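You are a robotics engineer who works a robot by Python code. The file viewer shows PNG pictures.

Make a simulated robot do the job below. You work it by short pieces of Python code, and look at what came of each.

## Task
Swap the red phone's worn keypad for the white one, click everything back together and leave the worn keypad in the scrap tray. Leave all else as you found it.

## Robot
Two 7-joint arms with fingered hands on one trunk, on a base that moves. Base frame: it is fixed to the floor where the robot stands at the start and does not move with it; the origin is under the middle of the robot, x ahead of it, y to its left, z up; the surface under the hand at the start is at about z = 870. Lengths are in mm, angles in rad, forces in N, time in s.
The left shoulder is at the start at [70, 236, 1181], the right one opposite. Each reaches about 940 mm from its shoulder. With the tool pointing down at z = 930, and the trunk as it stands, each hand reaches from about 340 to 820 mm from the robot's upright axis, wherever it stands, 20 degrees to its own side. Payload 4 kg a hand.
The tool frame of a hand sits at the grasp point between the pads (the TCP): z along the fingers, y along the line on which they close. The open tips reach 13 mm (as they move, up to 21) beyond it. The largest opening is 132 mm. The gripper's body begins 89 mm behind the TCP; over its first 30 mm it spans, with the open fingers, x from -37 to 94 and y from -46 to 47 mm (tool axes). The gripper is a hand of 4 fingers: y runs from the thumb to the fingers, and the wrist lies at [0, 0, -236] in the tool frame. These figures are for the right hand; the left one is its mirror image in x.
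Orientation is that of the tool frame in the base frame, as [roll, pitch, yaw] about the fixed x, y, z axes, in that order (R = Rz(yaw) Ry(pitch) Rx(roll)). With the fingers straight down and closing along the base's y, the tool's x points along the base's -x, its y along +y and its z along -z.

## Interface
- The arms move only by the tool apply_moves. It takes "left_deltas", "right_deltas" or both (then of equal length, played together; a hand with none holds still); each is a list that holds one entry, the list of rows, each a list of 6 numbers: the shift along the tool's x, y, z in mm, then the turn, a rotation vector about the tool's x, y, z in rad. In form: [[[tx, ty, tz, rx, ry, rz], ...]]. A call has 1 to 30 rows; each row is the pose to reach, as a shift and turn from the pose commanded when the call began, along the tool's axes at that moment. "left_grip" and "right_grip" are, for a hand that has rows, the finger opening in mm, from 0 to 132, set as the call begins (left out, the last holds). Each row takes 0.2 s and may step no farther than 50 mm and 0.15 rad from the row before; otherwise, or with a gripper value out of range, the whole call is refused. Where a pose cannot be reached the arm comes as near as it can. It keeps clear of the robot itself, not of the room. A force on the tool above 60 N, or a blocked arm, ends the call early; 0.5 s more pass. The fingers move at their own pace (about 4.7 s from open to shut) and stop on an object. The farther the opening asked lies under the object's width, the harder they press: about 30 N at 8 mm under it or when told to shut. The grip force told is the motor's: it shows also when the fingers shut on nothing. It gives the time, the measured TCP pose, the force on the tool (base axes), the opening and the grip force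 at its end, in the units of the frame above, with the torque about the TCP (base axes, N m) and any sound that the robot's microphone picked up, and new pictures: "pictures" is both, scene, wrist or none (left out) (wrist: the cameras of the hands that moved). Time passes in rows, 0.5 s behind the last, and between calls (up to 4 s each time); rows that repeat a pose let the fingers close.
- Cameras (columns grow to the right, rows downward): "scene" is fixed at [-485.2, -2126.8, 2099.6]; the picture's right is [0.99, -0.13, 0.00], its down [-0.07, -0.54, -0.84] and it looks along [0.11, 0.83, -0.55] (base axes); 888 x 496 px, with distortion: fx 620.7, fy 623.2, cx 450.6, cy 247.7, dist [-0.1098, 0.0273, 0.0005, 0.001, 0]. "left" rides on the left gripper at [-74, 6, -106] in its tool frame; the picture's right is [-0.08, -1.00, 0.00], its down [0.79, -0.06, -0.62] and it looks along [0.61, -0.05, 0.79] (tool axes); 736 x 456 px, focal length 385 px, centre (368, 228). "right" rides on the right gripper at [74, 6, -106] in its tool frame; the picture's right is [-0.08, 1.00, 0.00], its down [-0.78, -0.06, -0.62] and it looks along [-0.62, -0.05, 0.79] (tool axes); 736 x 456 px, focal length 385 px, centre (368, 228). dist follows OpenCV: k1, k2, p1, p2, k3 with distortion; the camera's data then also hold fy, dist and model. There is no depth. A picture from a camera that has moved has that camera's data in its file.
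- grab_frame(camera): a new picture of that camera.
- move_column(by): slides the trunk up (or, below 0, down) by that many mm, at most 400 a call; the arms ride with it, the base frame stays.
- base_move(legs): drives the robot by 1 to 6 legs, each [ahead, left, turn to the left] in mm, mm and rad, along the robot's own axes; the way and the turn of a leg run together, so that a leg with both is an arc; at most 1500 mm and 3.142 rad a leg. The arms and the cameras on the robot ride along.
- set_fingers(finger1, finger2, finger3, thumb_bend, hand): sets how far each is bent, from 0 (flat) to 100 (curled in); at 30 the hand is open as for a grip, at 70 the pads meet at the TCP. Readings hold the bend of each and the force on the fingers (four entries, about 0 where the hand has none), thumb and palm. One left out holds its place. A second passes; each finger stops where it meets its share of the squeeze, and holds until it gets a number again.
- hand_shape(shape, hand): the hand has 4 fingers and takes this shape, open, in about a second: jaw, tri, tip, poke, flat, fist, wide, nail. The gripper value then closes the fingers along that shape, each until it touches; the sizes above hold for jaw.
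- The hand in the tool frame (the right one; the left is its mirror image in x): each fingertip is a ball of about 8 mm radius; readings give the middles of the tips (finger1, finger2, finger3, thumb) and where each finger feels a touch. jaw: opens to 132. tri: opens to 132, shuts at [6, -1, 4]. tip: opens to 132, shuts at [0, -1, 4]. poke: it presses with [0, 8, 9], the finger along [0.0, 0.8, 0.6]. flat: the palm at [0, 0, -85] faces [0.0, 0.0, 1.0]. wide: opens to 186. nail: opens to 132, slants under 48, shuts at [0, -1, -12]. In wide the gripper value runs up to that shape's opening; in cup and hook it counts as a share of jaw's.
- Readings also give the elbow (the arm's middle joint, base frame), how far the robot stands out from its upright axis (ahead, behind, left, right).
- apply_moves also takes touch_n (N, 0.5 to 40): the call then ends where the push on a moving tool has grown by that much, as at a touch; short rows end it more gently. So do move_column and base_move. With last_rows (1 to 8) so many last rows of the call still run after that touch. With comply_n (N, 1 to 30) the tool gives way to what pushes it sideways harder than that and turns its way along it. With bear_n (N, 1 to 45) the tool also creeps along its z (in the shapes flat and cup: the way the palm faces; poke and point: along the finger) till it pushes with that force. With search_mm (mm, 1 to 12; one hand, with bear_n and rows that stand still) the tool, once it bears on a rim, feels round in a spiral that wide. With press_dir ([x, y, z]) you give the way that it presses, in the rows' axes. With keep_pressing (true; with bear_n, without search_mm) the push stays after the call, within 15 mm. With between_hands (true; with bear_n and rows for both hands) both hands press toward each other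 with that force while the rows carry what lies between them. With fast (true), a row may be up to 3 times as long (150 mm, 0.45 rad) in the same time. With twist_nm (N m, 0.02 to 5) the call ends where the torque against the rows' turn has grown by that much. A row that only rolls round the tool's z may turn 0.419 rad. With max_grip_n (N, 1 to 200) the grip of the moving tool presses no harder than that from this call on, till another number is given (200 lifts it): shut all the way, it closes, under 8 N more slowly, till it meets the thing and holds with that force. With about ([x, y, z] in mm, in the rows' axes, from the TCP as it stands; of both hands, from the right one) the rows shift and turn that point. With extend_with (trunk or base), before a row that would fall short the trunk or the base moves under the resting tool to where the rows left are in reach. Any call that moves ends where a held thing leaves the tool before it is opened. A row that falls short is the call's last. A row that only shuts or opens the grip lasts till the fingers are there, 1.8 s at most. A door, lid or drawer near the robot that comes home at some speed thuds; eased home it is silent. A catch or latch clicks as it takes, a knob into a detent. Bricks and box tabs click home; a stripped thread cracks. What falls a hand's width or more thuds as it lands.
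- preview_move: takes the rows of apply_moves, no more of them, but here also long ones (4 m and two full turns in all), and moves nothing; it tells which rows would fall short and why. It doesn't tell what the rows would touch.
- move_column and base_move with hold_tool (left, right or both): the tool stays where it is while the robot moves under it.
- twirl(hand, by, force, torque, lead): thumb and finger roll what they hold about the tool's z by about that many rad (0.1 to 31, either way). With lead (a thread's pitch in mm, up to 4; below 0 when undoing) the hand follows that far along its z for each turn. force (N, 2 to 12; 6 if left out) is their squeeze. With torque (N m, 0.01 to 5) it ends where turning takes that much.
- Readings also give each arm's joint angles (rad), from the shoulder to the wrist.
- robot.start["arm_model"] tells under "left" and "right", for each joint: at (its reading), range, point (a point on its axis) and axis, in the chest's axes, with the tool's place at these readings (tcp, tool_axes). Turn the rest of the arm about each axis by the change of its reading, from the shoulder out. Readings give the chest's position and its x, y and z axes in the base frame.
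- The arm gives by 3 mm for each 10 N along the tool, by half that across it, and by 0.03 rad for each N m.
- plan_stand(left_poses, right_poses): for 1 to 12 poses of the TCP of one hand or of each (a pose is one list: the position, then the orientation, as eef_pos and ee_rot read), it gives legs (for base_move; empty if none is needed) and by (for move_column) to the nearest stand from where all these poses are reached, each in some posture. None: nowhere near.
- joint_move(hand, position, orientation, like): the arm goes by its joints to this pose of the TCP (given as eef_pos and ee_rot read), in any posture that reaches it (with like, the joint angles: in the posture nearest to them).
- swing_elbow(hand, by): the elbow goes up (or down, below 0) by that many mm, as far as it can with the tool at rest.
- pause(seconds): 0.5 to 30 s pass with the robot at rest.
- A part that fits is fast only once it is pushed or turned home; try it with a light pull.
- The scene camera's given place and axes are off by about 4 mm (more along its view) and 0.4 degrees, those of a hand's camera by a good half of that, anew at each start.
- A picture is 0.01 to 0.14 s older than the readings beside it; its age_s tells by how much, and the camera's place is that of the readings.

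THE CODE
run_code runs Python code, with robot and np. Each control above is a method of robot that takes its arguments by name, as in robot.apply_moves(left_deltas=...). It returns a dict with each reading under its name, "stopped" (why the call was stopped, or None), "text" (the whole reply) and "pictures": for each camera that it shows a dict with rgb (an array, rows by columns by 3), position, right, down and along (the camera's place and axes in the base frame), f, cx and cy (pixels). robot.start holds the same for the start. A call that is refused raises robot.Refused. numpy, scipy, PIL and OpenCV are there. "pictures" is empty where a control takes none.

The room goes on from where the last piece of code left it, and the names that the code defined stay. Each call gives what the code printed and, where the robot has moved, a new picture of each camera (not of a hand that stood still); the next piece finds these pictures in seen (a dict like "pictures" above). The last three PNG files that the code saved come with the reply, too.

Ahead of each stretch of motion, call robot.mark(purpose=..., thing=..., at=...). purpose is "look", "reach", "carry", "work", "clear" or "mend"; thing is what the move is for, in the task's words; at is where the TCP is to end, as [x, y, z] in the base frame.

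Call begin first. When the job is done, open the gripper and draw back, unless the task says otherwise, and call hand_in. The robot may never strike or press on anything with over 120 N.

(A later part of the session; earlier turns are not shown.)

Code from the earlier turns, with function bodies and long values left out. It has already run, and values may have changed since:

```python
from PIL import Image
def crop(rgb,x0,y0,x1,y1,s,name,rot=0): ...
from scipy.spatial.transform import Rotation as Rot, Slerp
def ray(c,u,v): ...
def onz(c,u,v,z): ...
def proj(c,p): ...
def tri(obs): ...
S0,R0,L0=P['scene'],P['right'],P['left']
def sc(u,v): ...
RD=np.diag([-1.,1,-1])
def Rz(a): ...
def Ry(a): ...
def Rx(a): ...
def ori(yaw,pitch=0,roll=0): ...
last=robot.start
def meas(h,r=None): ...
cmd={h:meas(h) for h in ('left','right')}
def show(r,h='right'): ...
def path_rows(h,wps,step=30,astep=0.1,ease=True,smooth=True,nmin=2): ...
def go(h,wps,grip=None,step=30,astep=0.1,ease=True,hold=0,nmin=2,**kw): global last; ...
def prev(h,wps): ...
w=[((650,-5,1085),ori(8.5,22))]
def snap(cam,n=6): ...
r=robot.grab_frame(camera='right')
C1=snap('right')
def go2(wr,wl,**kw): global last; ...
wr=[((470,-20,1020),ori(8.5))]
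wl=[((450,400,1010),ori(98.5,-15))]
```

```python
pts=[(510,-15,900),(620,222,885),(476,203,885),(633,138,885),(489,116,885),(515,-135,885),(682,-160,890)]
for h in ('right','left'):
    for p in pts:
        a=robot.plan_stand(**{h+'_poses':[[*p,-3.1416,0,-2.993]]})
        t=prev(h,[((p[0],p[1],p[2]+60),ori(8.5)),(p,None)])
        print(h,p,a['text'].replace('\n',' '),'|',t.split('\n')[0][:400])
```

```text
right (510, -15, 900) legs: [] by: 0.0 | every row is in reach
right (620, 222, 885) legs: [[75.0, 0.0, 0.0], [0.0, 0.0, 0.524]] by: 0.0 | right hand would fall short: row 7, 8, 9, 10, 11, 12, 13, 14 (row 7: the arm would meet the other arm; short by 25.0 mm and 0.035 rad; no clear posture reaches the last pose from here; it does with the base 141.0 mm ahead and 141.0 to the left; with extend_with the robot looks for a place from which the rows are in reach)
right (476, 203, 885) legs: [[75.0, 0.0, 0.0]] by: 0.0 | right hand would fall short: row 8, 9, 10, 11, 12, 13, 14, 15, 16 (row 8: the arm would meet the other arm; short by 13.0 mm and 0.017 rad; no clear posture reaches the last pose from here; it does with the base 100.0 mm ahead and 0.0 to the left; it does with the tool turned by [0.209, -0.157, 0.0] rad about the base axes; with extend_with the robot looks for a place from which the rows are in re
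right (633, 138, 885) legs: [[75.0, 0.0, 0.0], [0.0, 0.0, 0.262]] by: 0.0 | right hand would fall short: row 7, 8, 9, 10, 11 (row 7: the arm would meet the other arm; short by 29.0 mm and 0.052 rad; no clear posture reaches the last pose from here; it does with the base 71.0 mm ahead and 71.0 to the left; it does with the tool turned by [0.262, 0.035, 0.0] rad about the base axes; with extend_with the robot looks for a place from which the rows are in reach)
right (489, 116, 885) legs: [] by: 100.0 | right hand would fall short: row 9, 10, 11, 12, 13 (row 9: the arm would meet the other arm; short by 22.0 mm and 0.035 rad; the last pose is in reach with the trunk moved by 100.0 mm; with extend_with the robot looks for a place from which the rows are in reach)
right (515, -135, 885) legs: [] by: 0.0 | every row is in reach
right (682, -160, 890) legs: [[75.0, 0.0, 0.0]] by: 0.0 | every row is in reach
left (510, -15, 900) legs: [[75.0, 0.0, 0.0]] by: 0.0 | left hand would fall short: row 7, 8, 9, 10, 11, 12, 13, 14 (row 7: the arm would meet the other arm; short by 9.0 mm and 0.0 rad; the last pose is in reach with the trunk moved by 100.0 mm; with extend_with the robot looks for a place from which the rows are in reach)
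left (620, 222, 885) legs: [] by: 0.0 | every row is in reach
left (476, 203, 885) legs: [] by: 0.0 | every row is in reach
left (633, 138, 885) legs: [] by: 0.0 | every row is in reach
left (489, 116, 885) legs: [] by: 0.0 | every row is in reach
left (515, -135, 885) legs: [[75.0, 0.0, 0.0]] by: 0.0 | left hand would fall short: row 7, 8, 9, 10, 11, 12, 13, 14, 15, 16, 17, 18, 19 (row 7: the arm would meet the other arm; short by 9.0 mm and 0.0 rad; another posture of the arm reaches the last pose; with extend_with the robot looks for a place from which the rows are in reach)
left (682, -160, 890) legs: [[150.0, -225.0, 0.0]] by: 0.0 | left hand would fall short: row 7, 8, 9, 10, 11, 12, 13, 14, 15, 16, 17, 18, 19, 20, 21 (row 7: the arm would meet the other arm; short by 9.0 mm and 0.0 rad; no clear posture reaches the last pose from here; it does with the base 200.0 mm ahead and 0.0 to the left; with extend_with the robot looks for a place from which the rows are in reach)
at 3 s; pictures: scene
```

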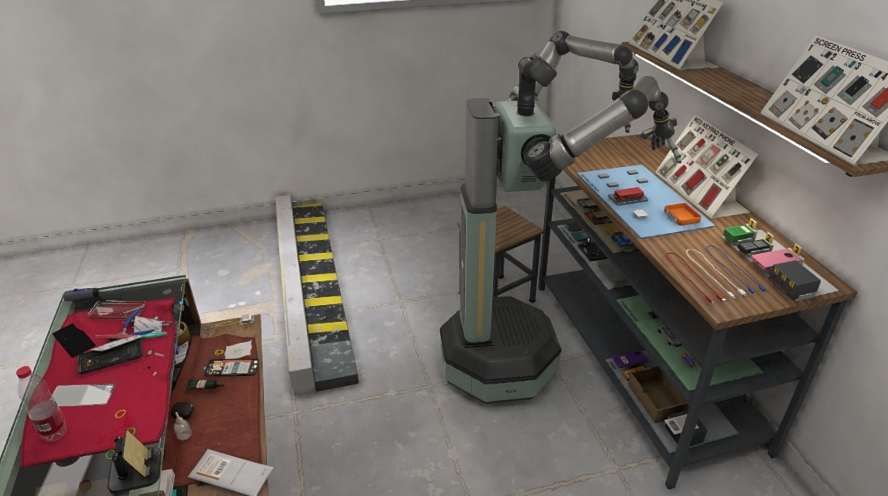

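```python
from scipy.optimize import least_squares, minimize
AM=robot.start['arm_model']
def fk(h,q):
    m=AM[h];R=np.eye(3);t=np.zeros(3);pts=[]
    for i in range(7):
        a=np.array(m['axis'][i]);a/=np.linalg.norm(a);p=np.array(m['point'][i])
        pts.append(R@p+t)
        Ri=Rot.from_rotvec(a*(q[i]-m['at'][i])).as_matrix()
        t=R@(p-Ri@p)+t;R=R@Ri
    return R@np.array(m['tcp'])+t,R@np.array(m['tool_axes']).T,pts
def best(h,p,R,ch=np.array([4.6,0.3,1181.7]),q0=None):
    m=AM[h];lo,hi=np.array(m['range']).T
    q0=np.array(m['at']) if q0 is None else np.array(q0)
    def eq(x):
        a,b,_=fk(h,x[:7]);return np.r_[(a+ch-p)/200,Rot.from_matrix(b@R.T).as_rotvec()]
    s=minimize(lambda x:-x[7],np.r_[q0,0],constraints=[{'type':'eq','fun':eq},{'type':'ineq','fun':lambda x:np.r_[x[:7]-lo-x[7],hi-x[:7]-x[7]]}],method='SLSQP')
    return s.x[7],s.x[:7],fk(h,s.x[:7])[2][3]+ch,s.success
print(last['right_joint angles'],last['right_elbow'],last['chest position'],last['chest axes'])
for dz in (0,100):
  for h in ('right','left'):
    for p in pts:
        m_,q,e,ok=best(h,np.array(p),ori(8.5),np.array([4.6,0.3,1181.7+dz]))
        print(dz,h,p,round(m_,2),q,e,ok)
```

```text
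[2.231, 0.138, -1.984, 1.414, -1.185, 0.344, 1.155] [354.9, -255.1, 1382.9] [4.1, 2.4, 1181.2] [[1.0, 0.0, -0.0038], [0.0, 1.0, -0.0008], [0.0038, 0.0008, 1.0]]
0 right (510, -15, 900) 0.44 [ 2.05  0.13 -2.13  1.7  -1.03  0.41  1.4 ] [ 386.37 -252.26 1328.17] True
0 right (620, 222, 885) -139890386648707.19 [ 1.58 -0.69 -3.12  0.18 -0.03  1.39  2.08] [ 337.82  -13.47 1153.54] False
0 right (476, 203, 885) -0.03 [ 1.69 -0.44 -1.71  0.93 -1.48  0.2   1.22] [ 370.03  -60.32 1215.6 ] True
0 right (633, 138, 885) -0.15 [ 1.83 -0.55 -2.72  0.62 -0.65  1.1   1.46] [ 356.53  -42.04 1230.15] True
0 right (489, 116, 885) 0.23 [ 1.86 -0.17 -1.92  1.38 -1.23  0.36  1.41] [ 395.94 -147.3  1270.21] True
0 right (515, -135, 885) 0.39 [ 2.03  0.43 -2.18  1.83 -1.08  0.31  1.2 ] [ 370.06 -355.7  1312.97] True
0 right (682, -160, 890) 0.29 [ 1.85  0.14 -2.28  0.94 -1.18  0.61  0.68] [ 409.   -259.78 1260.69] True
0 left (510, -15, 900) 0.45 [ 2.04  0.04 -2.12  1.63 -1.02  0.44 -1.41] [ 387.49  224.76 1326.42] True
0 left (620, 222, 885) 0.33 [ 1.95  0.43 -2.24  1.38 -1.14  0.43 -2.07] [ 379.25  359.61 1286.03] True
0 left (476, 203, 885) 0.35 [ 2.08  0.64 -2.21  2.02 -1.11  0.23 -1.69] [ 334.01  424.53 1310.37] True
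0 left (633, 138, 885) 0.34 [ 1.92  0.23 -2.22  1.27 -1.12  0.49 -1.96] [ 399.18  292.56 1282.98] True
0 left (489, 116, 885) 0.4 [ 2.05  0.4  -2.16  1.92 -1.06  0.29 -1.54] [ 370.67  348.6  1318.63] True
0 left (515, -135, 885) 0.15 [ 1.8  -0.25 -1.89  1.15 -1.32  0.36 -1.58] [ 392.21  120.23 1249.47] True
0 left (682, -160, 890) -222843148940763.2 [ 1.57 -0.59 -3.16  0.16  0.07  1.41 -0.75] [ 359.67   43.71 1152.67] False
100 right (510, -15, 900) 0.44 [ 1.8   0.11 -2.13  1.61 -1.03  0.21  1.34] [ 412.5  -248.04 1347.17] True
100 right (620, 222, 885) -248865229399496.44 [ 1.43 -0.7  -3.23  0.18 -0.    1.28  2.12] [ 330.63  -13.47 1214.22] False
100 right (476, 203, 885) -0.06 [ 1.41 -0.46 -1.65  0.77 -1.46 -0.09  1.08] [ 363.01  -52.44 1232.6 ] True
100 right (633, 138, 885) -0.34 [ 1.54 -0.59 -2.91  0.41 -0.54  1.08  1.52] [ 353.17  -35.07 1243.81] True
100 right (489, 116, 885) 0.22 [ 1.6  -0.18 -1.91  1.26 -1.25  0.13  1.31] [ 406.25 -142.24 1282.58] True
100 right (515, -135, 885) 0.41 [ 1.78  0.42 -2.15  1.74 -1.05  0.11  1.14] [ 394.1  -353.42 1333.66] True
100 right (682, -160, 890) 0.34 [ 1.64  0.12 -2.22  0.82 -1.12  0.48  0.64] [ 418.32 -252.86 1289.41] True
100 left (510, -15, 900) 0.43 [ 1.79  0.03 -2.12  1.54 -1.03  0.24 -1.48] [ 412.94  220.4  1344.46] True
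100 left (620, 222, 885) 0.39 [ 1.72  0.43 -2.18  1.29 -1.08  0.28 -2.11] [ 395.33  357.61 1314.95] True
100 left (476, 203, 885) 0.39 [ 1.8   0.64 -2.17  1.92 -1.07  0.02 -1.76] [ 359.96  423.33 1332.34] True
100 left (633, 138, 885) 0.39 [ 1.7   0.23 -2.18  1.17 -1.08  0.34 -2.01] [ 413.73  288.82 1310.03] True
100 left (489, 116, 885) 0.42 [ 1.78  0.4  -2.15  1.82 -1.05  0.08 -1.61] [ 396.69  345.68 1336.48] True
100 left (515, -135, 885) 0.13 [ 1.53 -0.27 -1.84  1.01 -1.33  0.1  -1.7 ] [ 396.42  114.46 1261.53] True
100 left (682, -160, 890) -915583099740907.2 [ 1.42 -0.52 -3.24  0.19  0.09  1.23 -0.77] [ 365.03   65.41 1207.32] False
at 3 s; pictures: none, as the robot has not moved
```

```python
w=[((478,-45,1000),ori(15))]
print(prev('right',w))
robot.mark(purpose='look',thing="red phone",at=[478,-45,1000])
r=go('right',w); show(r)
A1=snap('right')
crop(A1['rgb'],0,0,736,456,2.2,'a.png',180)
```

```text
every row is in reach
right fingertips at the last pose, as now bent (base frame): [[435.0, 19.0, 995.0], [457.0, 25.0, 995.0], [479.0, 31.0, 995.0], [495.0, -119.0, 996.0]]
t 6.1 stopped None
   eef_pos [476.9, -46.7, 998.4]
   ee_rot [3.139, 0.002, -2.88]
   wrist_force [0.0, 0.1, 0.9]
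   torque [0.01, 0.0, -0.02]
   grip_width 132.1
   grasp_force 0.0
   bend [30.0, 30.0, 30.0, 30.0]
   finger forces [0.1, 0.1, 0.1, 0.1, 0.1, 0.0]
   fingertips [[22.8, 74.1, 4.5], [0.0, 74.6, 5.4], [-23.3, 74.1, 5.4], [0.0, -74.8, 3.5]]
  + right joints allow a turn about the tool's z of [1.745, -4.538]
at 6 s; pictures: scene, right, a.png
```

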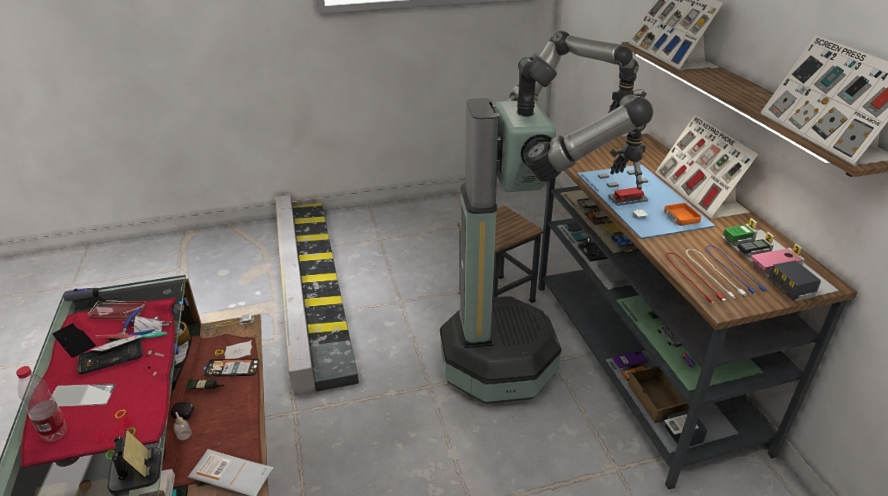

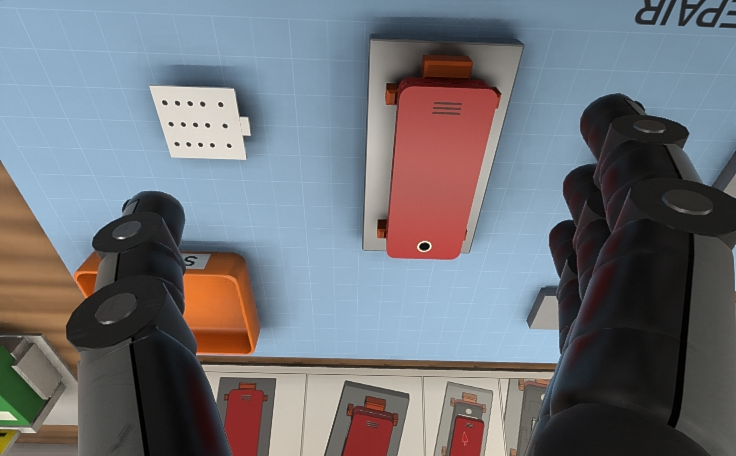

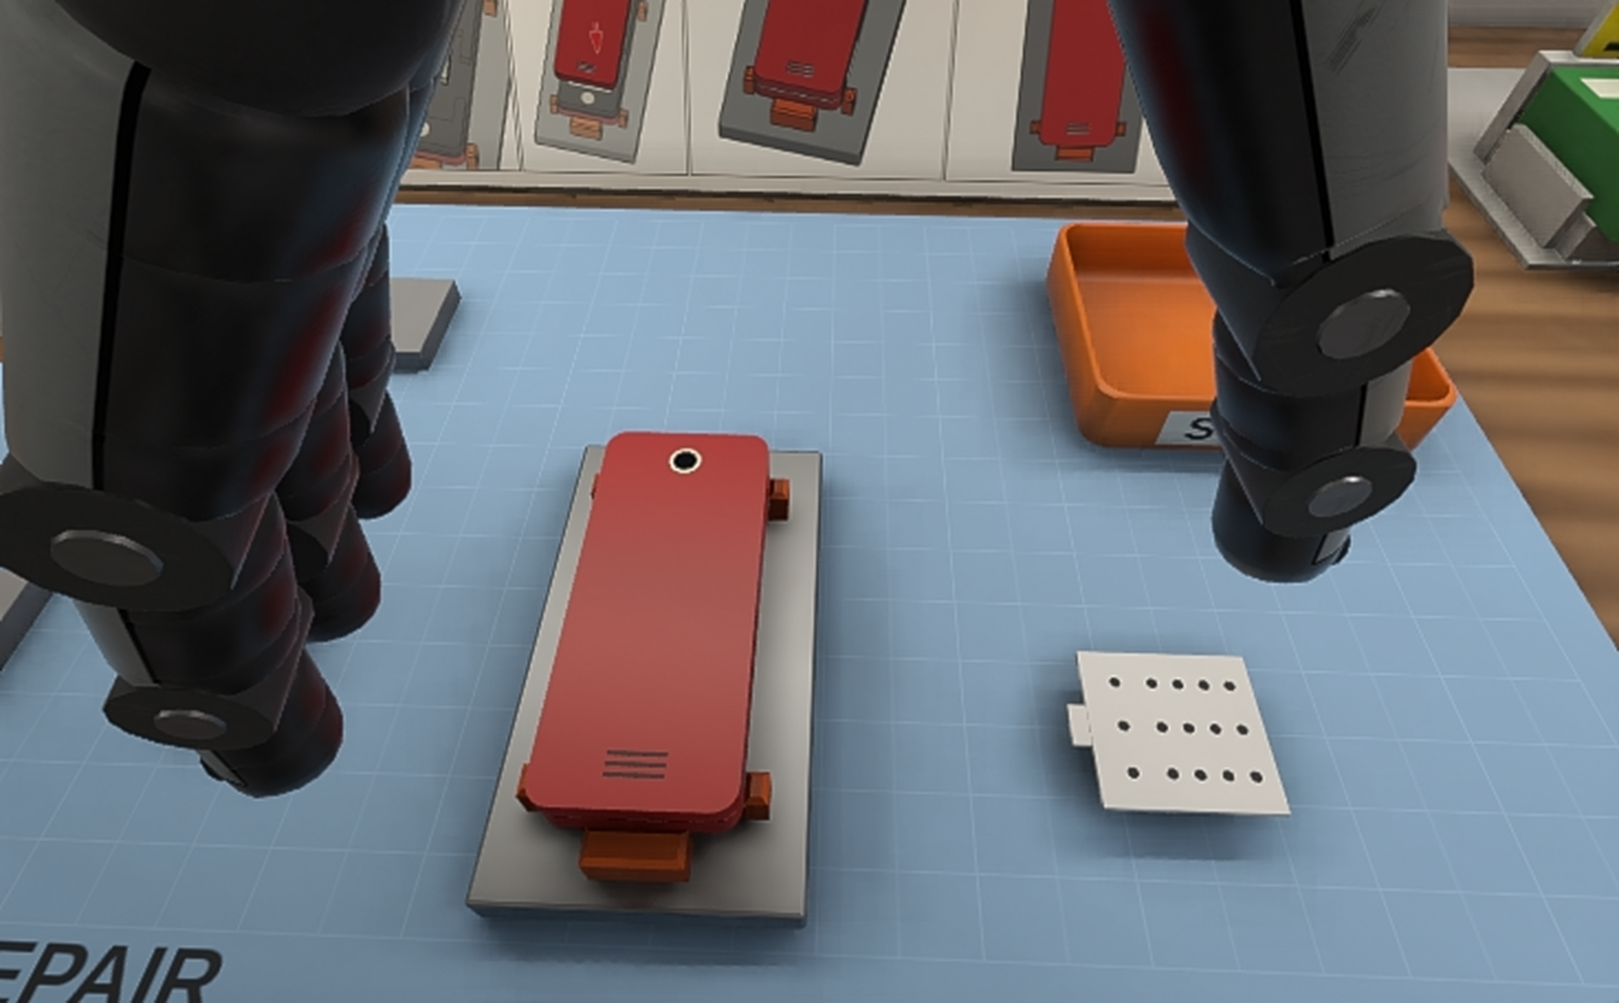

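```python
L1=snap('left')
from PIL import ImageDraw
def zoom(c,x0,y0,x1,y1,s,name,marks=(),lines=(),grid=10,gain=1.0,gamma=1.0):
    a=c['rgb'][max(y0,0):y1,max(x0,0):x1].astype(float); x0=max(x0,0);y0=max(y0,0)
    a=(255*np.clip(a*gain/255,0,1)**gamma).astype(np.uint8)
    im=Image.fromarray(a).resize((a.shape[1]*s,a.shape[0]*s),Image.BICUBIC)
    d=ImageDraw.Draw(im)
    f=lambda p:((p[0]-x0)*s,(p[1]-y0)*s)
    if grid:
        for x in range((x0//grid+1)*grid,x1,grid):
            d.line([f((x,y0)),(f((x,y0))[0],8)],fill='yellow');d.text((f((x,y0))[0]-8,9),str(x),fill='yellow')
        for y in range((y0//grid+1)*grid,y1,grid):
            d.line([f((x0,y)),(8,f((x0,y))[1])],fill='yellow');d.text((10,f((x0,y))[1]-5),str(y),fill='yellow')
    for m in marks:
        x,y=f(proj(c,m) if len(m)==3 else m);d.line([x-5,y,x+5,y],fill='lime');d.line([x,y-5,x,y+5],fill='lime')
    for l in lines:
        d.line([f(proj(c,m)) for m in l],fill='cyan')
    im.save(name)
def blob(c,u,v,r=4,dark=True):
    g=c['rgb'].astype(float).mean(2)
    for i in range(4):
        ys,xs=np.mgrid[max(int(v-r-1),0):int(v+r+2),int(u-r-1):int(u+r+2)]
        m=np.hypot(xs+.5-u,ys+.5-v)<=r
        a=g[ys,xs];a=-a if dark else a
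        t=0.6*a[m].min()+0.4*a[m].max()
        w=np.clip(a-t,0,None)*m
        u,v=((xs+.5)*w).sum()/w.sum(),((ys+.5)*w).sum()/w.sum()
    return u,v
a=blob(A1,424.5,246.5,6);b=blob(L1,641,18,6);print(a,b,L1['position'])
print(tri([(A1,*a),(L1,*b)]))
zoom(A1,350,25,535,270,5,'a.png')
zoom(L1,530,0,736,170,6,'b.png')
```

```text
(np.float64(424.484577899604), np.float64(246.5774242969608)) (np.float64(642.5036408566723), np.float64(18.058995057660624)) [ 596.4  209.5 1235.2]
(array([557.97,   4.78, 916.86]), [array([-2.12,  1.77]), array([-2.78,  1.59])])
at 6 s; pictures: a.png, b.png
```

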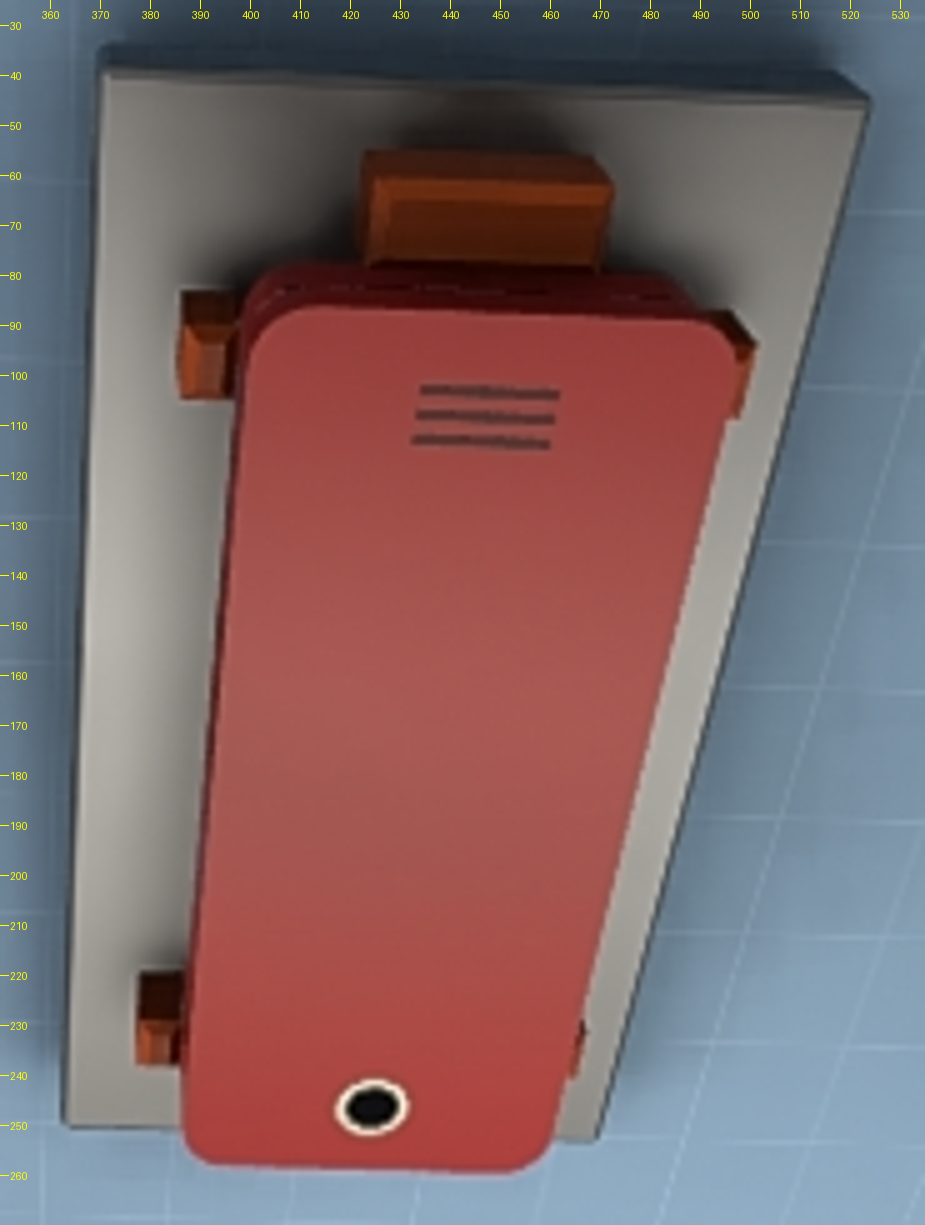

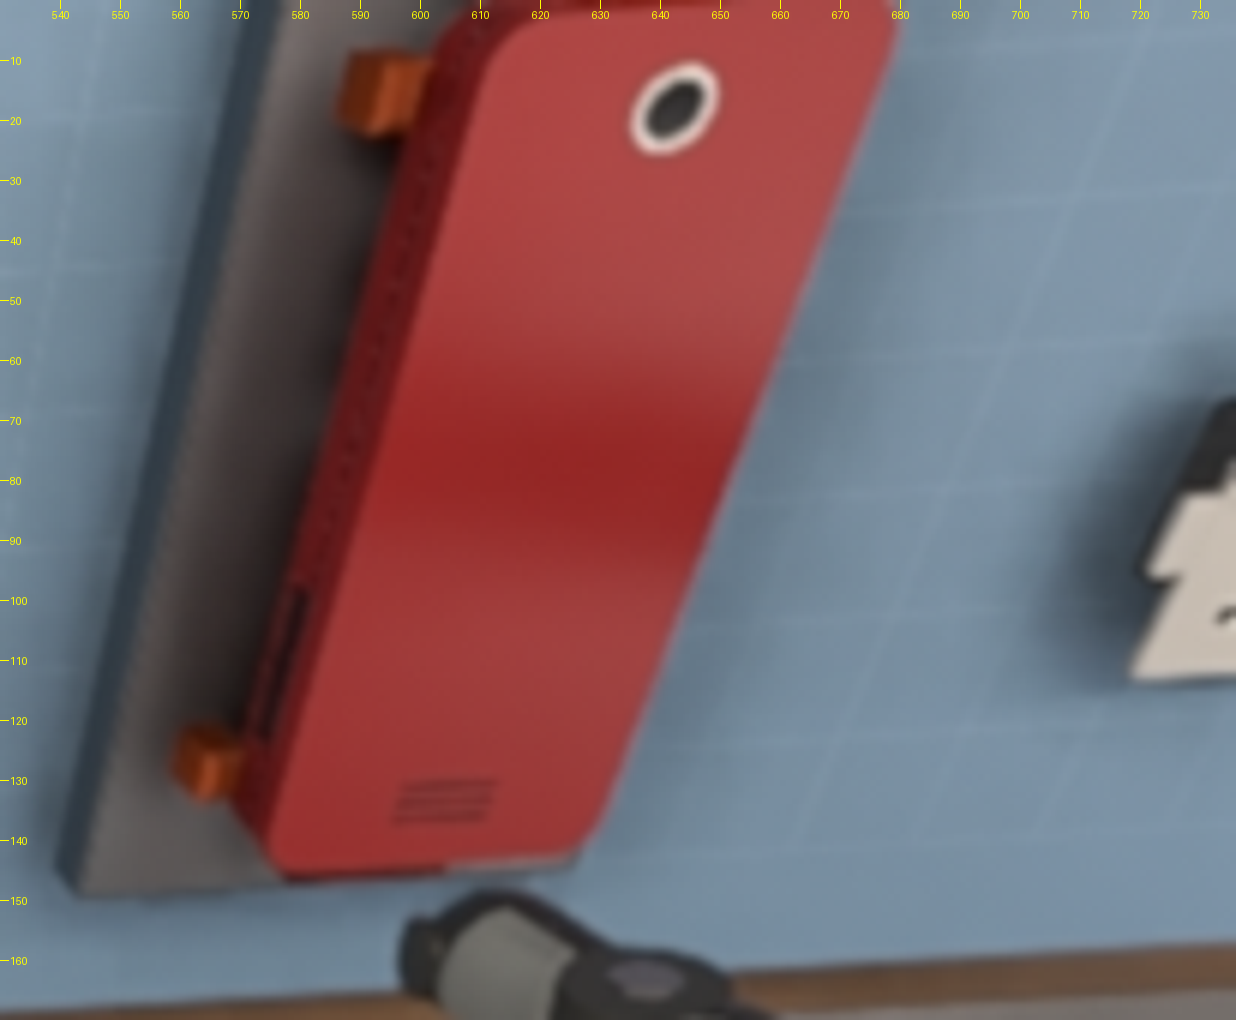

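```python
wr=[((528,-140,955),ori(98.5,22))]; wl=[((532,0,985),ori(8.5))]
print(go2(wr,wl,preview=True))
print(best('right',np.array(wr[0][0]),wr[0][1],q0=last['right_joint angles']))
```

```text
every row is in reach
left fingertips at the last pose, as now bent (base frame): [[543.0, 78.0, 981.0], [520.0, 75.0, 981.0], [497.0, 71.0, 981.0], [542.0, -74.0, 982.0]]
right fingertips at the last pose, as now bent (base frame): [[456.0, -171.0, 942.0], [453.0, -150.0, 950.0], [449.0, -129.0, 959.0], [600.0, -129.0, 952.0]]
(np.float64(0.48639871435064225), array([ 2.06,  0.72, -2.08,  1.8 , -0.98,  0.54, -0.55]), array([ 323.21, -443.9 , 1300.34]), True)
at 6 s; pictures: scene
```

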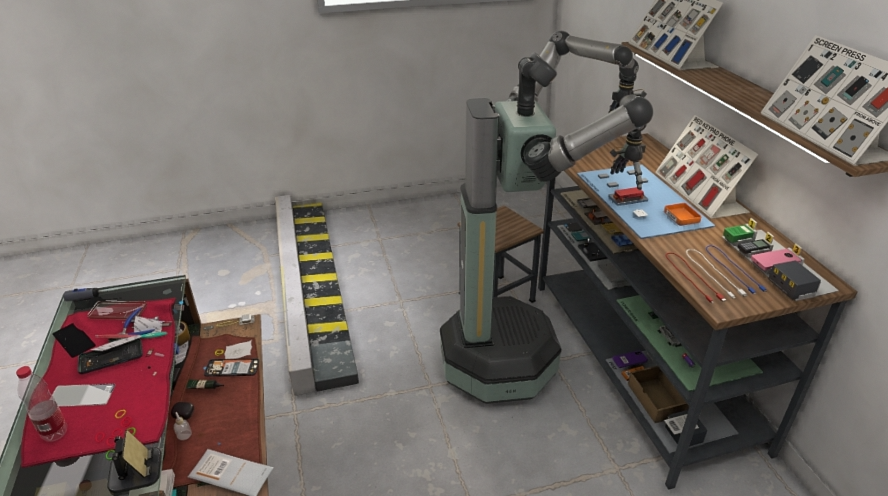

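```python
robot.mark(purpose='reach',thing="red phone's back cover",at=[532,0,985])
r=go2(wr,wl,left_grip=80); show(r); show(r,'left')
B1=snap('right');L2=snap('left')
crop(B1['rgb'],0,0,736,456,2.2,'a.png',180)
crop(L2['rgb'],0,0,736,456,2.2,'b.png')
```

```text
t 11.1 stopped None
   eef_pos [525.7, -140.7, 955.7]
   ee_rot [3.141, 0.389, -1.43]
   wrist_force [1.1, 0.1, 0.4]
   torque [0.03, 0.01, 0.0]
   grip_width 132.1
   grasp_force 0.1
   bend [30.0, 30.0, 30.0, 30.0]
   finger forces [0.0, 0.0, 0.0, 0.0, 0.0, 0.1]
   fingertips [[22.8, 74.1, 4.5], [0.0, 74.6, 5.4], [-23.3, 74.1, 5.4], [0.0, -74.8, 3.5]]
  + left joints allow a turn about the tool's z of [1.745, -4.538]
  + right joints allow a turn about the tool's z of [3.665, -2.618]
t 11.1 stopped None
   eef_pos [531.1, 1.6, 986.7]
   ee_rot [3.139, 0.002, -2.995]
   wrist_force [-0.3, -0.8, 0.3]
   torque [0.02, -0.04, 0.01]
   grip_width 81.1
   grasp_force 0.0
   bend [46.0, 46.0, 46.0, 46.0]
   finger forces [0.0, 0.0, 0.1, 0.1, 0.0, 0.1]
   fingertips [[-23.1, 47.7, 6.1], [0.0, 48.1, 5.4], [23.1, 47.6, 6.0], [-0.8, -50.0, 4.1]]
  + left joints allow a turn about the tool's z of [1.745, -4.538]
  + right joints allow a turn about the tool's z of [3.665, -2.618]
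at 11 s; pictures: scene, right, left, a.png, b.png
```

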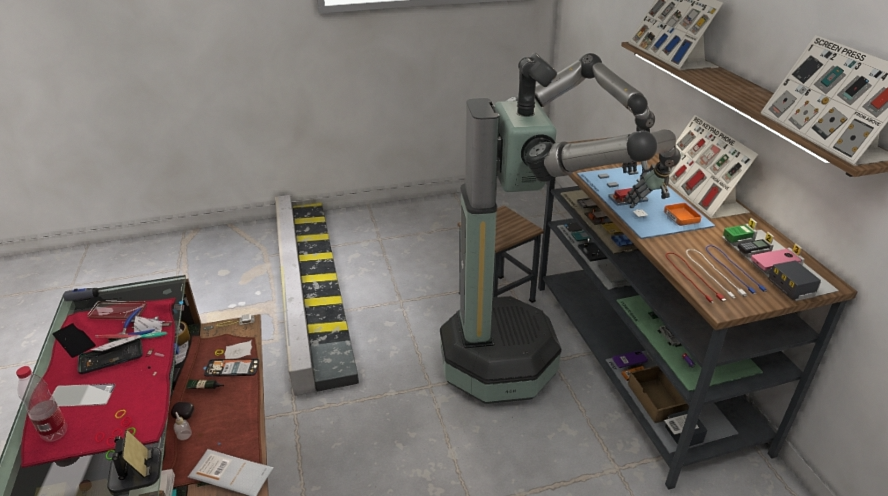

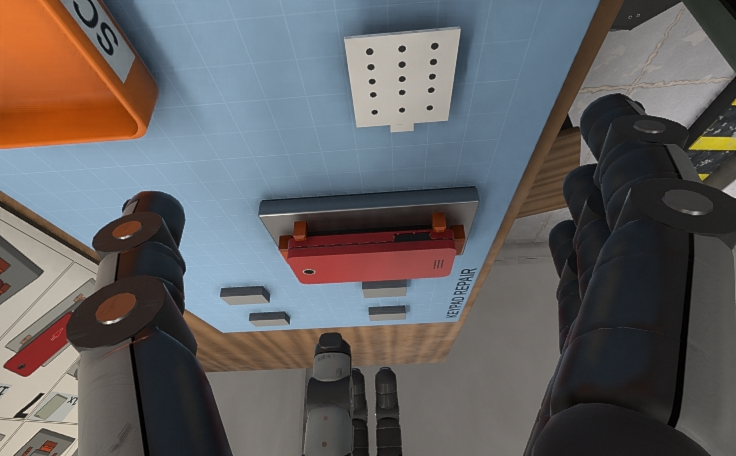

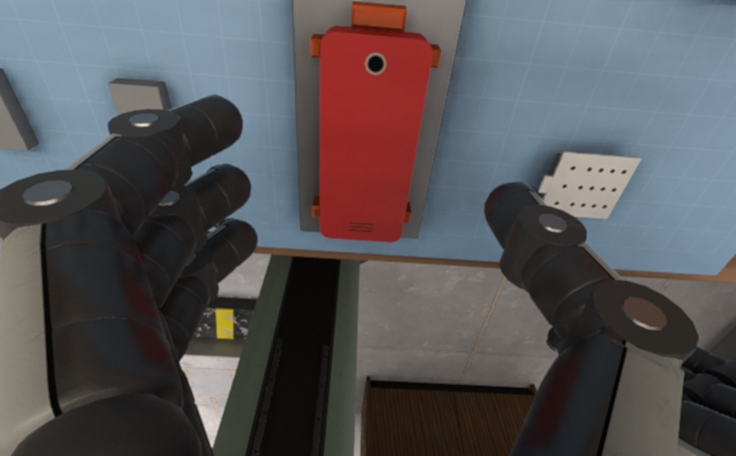

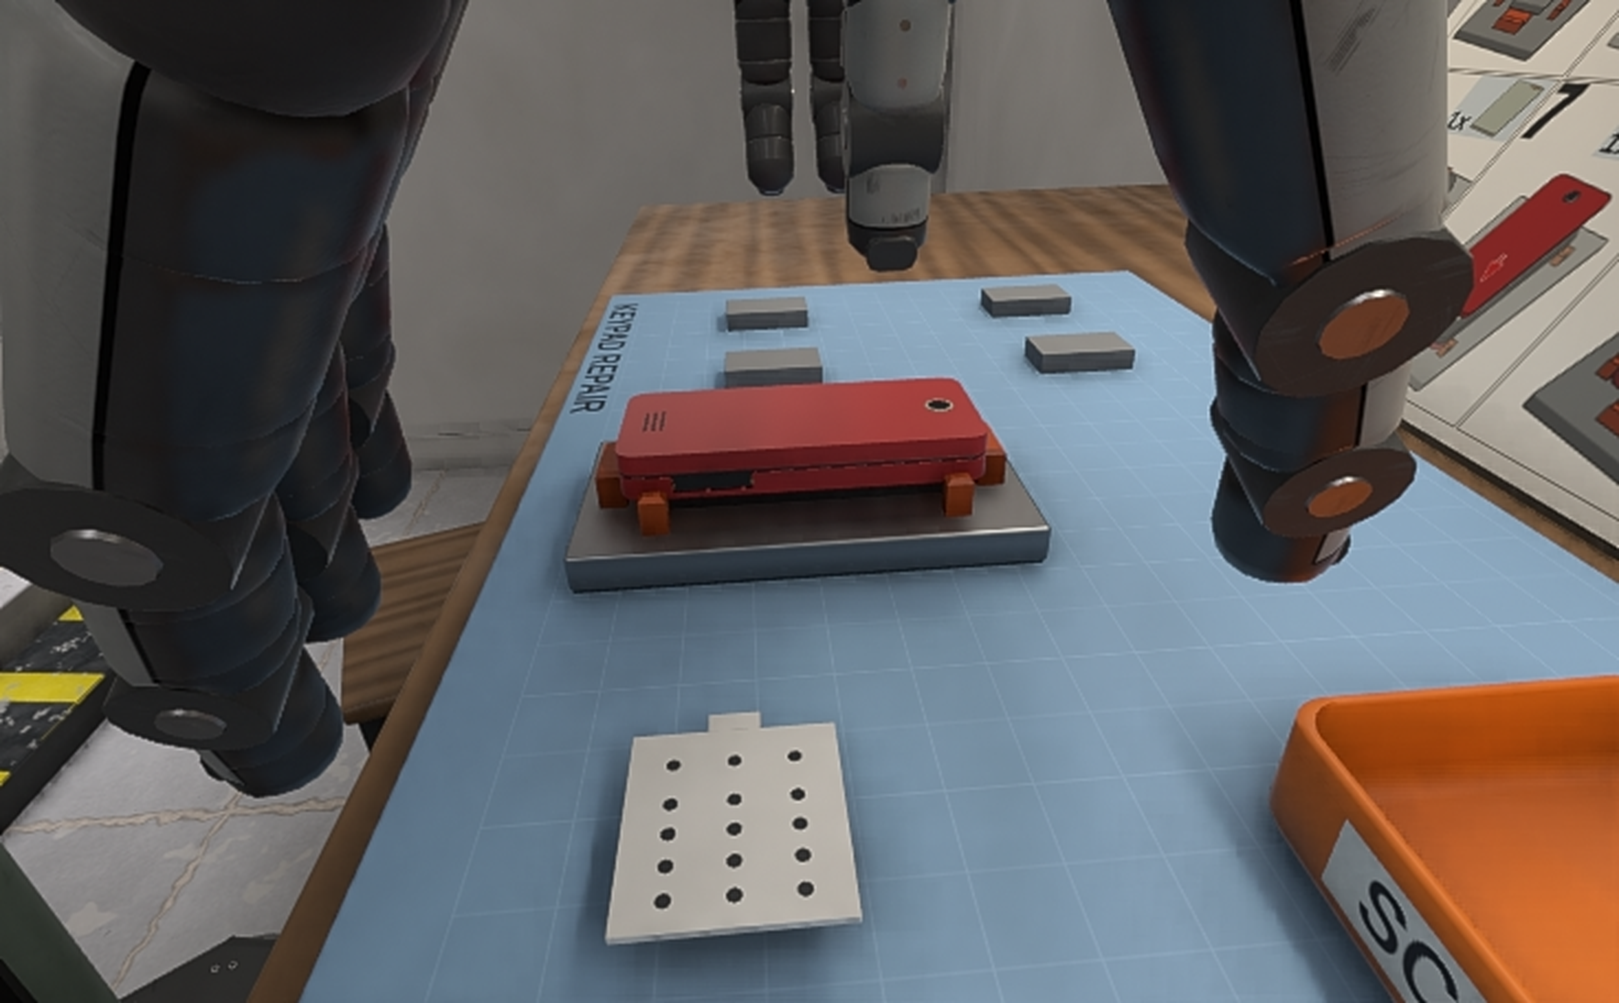

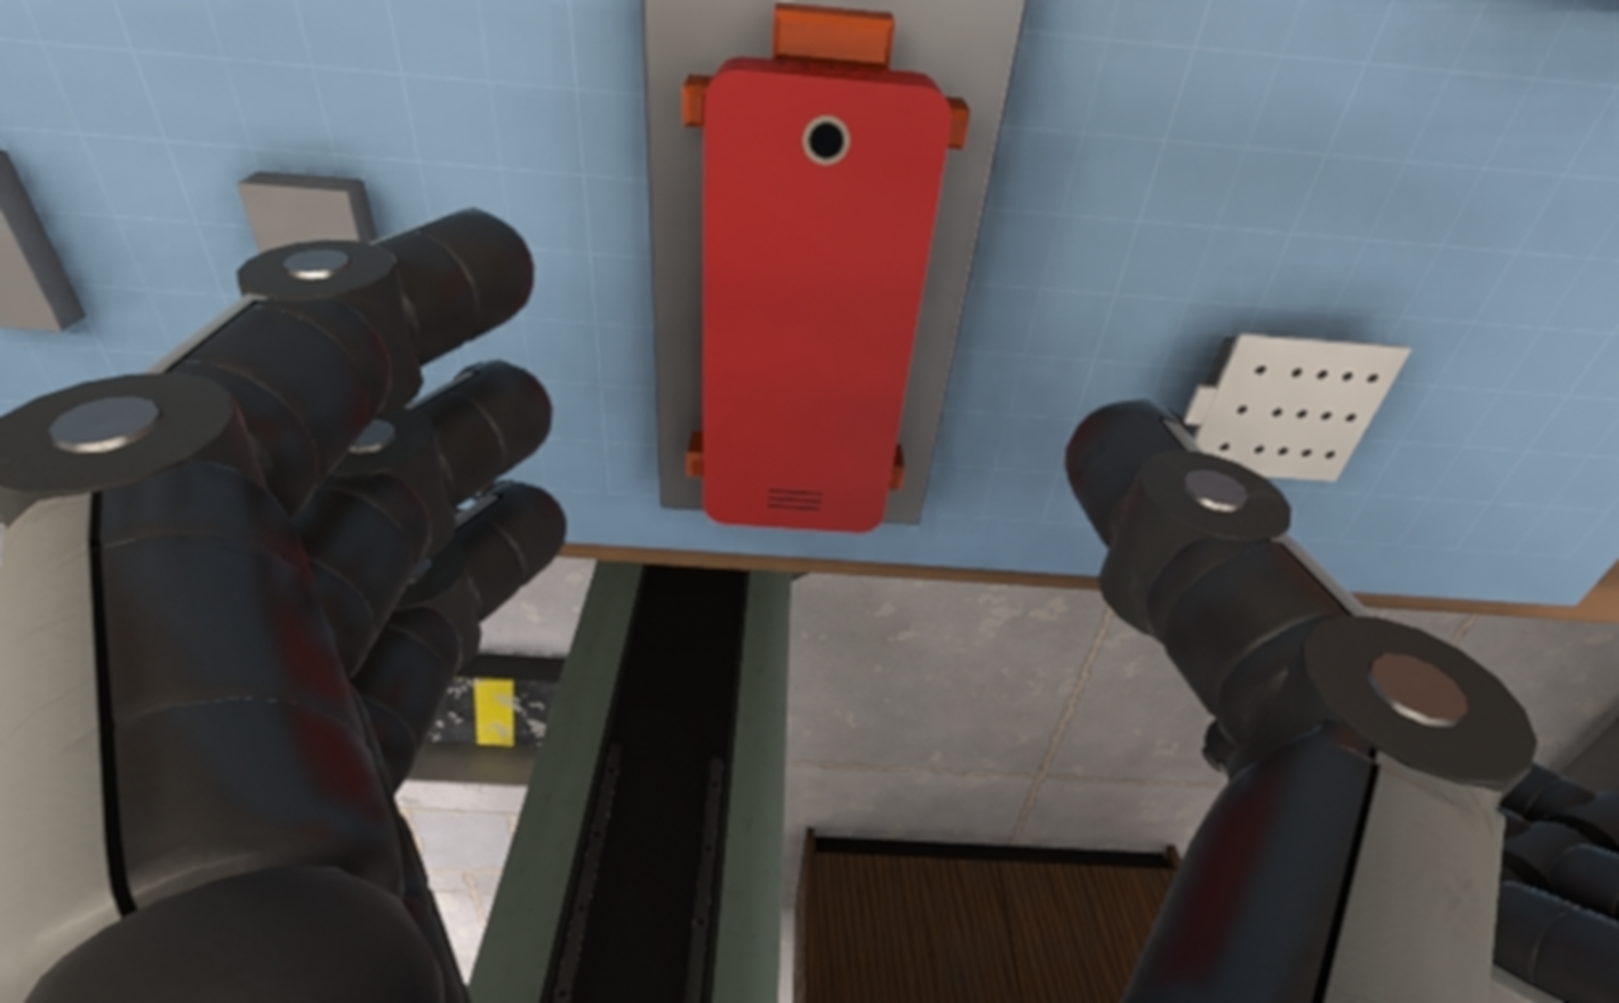

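```python
zoom(B1,250,175,490,305,7,'a.png',gamma=0.75)
zoom(B1,205,270,470,345,6,'b.png')
zoom(L2,285,0,475,250,5,'c.png')
```

```text
at 11 s; pictures: a.png, b.png, c.png
```

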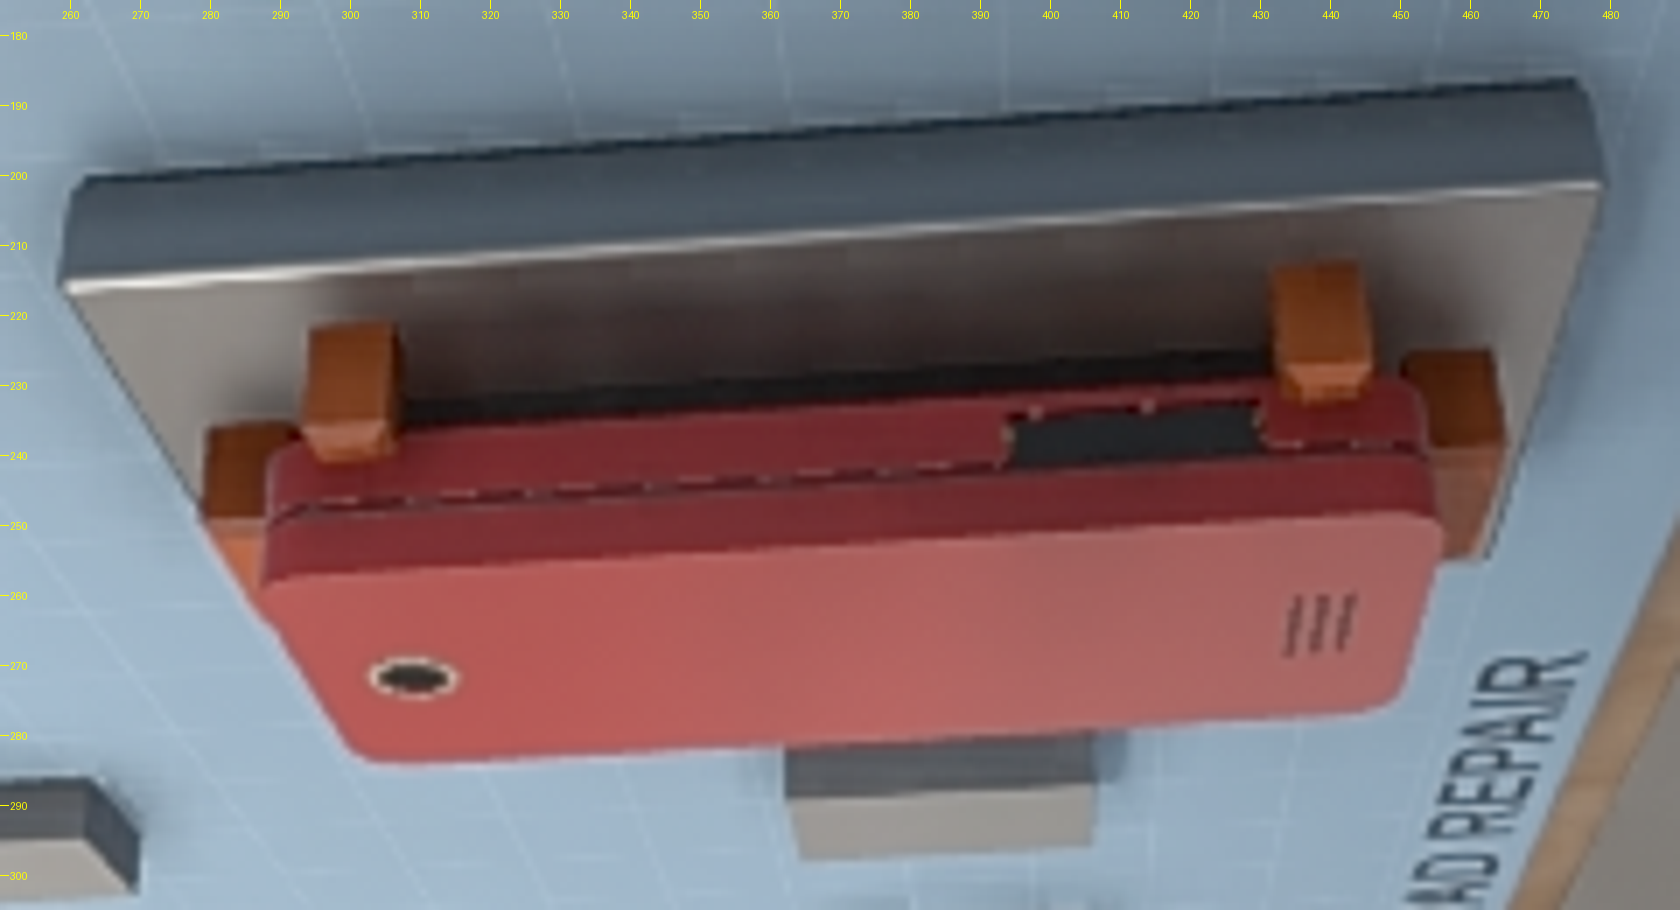

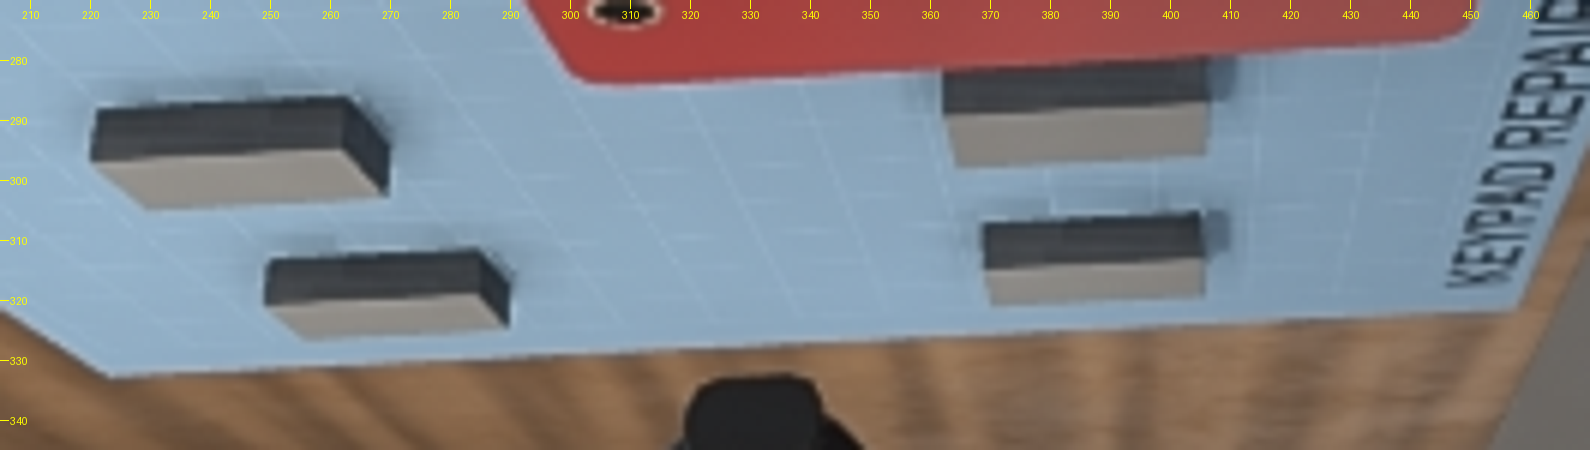

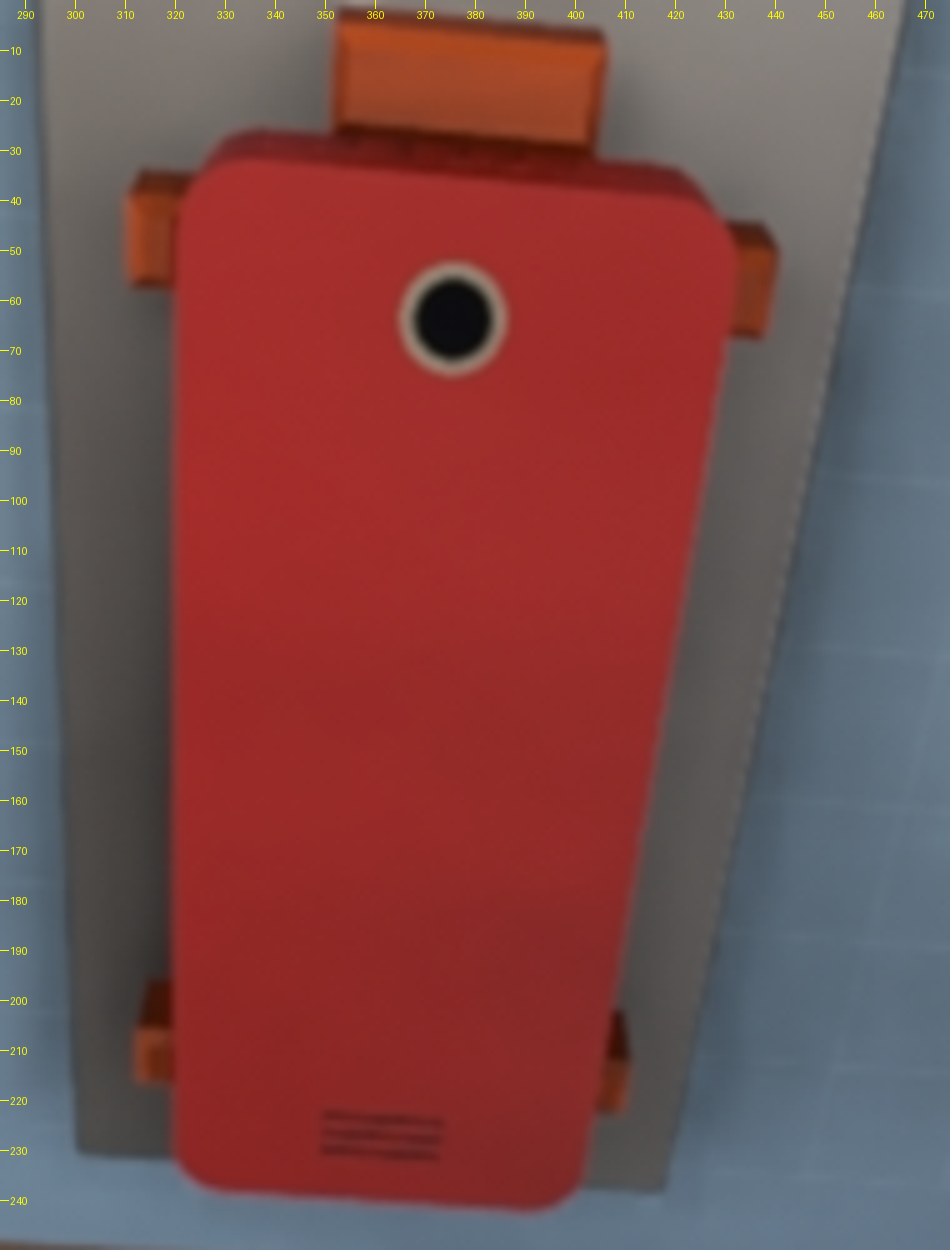

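```python
def tiles(items,name,r=12,s=12,cols=5):
    W=2*r*s;rows=(len(items)+cols-1)//cols
    T=Image.new('RGB',(W*cols,W*rows))
    for i,(c,u,v,lab) in enumerate(items):
        zoom(c,int(u)-r,int(v)-r,int(u)+r,int(v)+r,s,'/tmp/t.jpg',marks=[(u,v)],grid=5,gamma=0.8)
        t=Image.open('/tmp/t.jpg').copy();ImageDraw.Draw(t).text((W//2-30,t.height-14),lab,fill='red')
        T.paste(t,((i%cols)*W,(i//cols)*W))
    T.save(name)
tiles([(R0,388,268,'R0 matFR'),(C1,71,83,'C1 matFR'),(L1,305,181,'L1 matNL'),(L2,717,275,'L2 matNR'),(R0,452,272,'R0 cardR'),(C1,150,96,'C1 cardR'),(R0,357,371,'R0 sheet'),(C1,115,196,'C1 sheet'),(L2,108,83,'L2 pad'),(L2,159,86,'L2 pad')],'a.png')
zoom(L1,335,45,485,125,9,'b.png')
zoom(L2,0,60,180,160,8,'c.png')
```

```text
at 11 s; pictures: a.png, b.png, c.png
```

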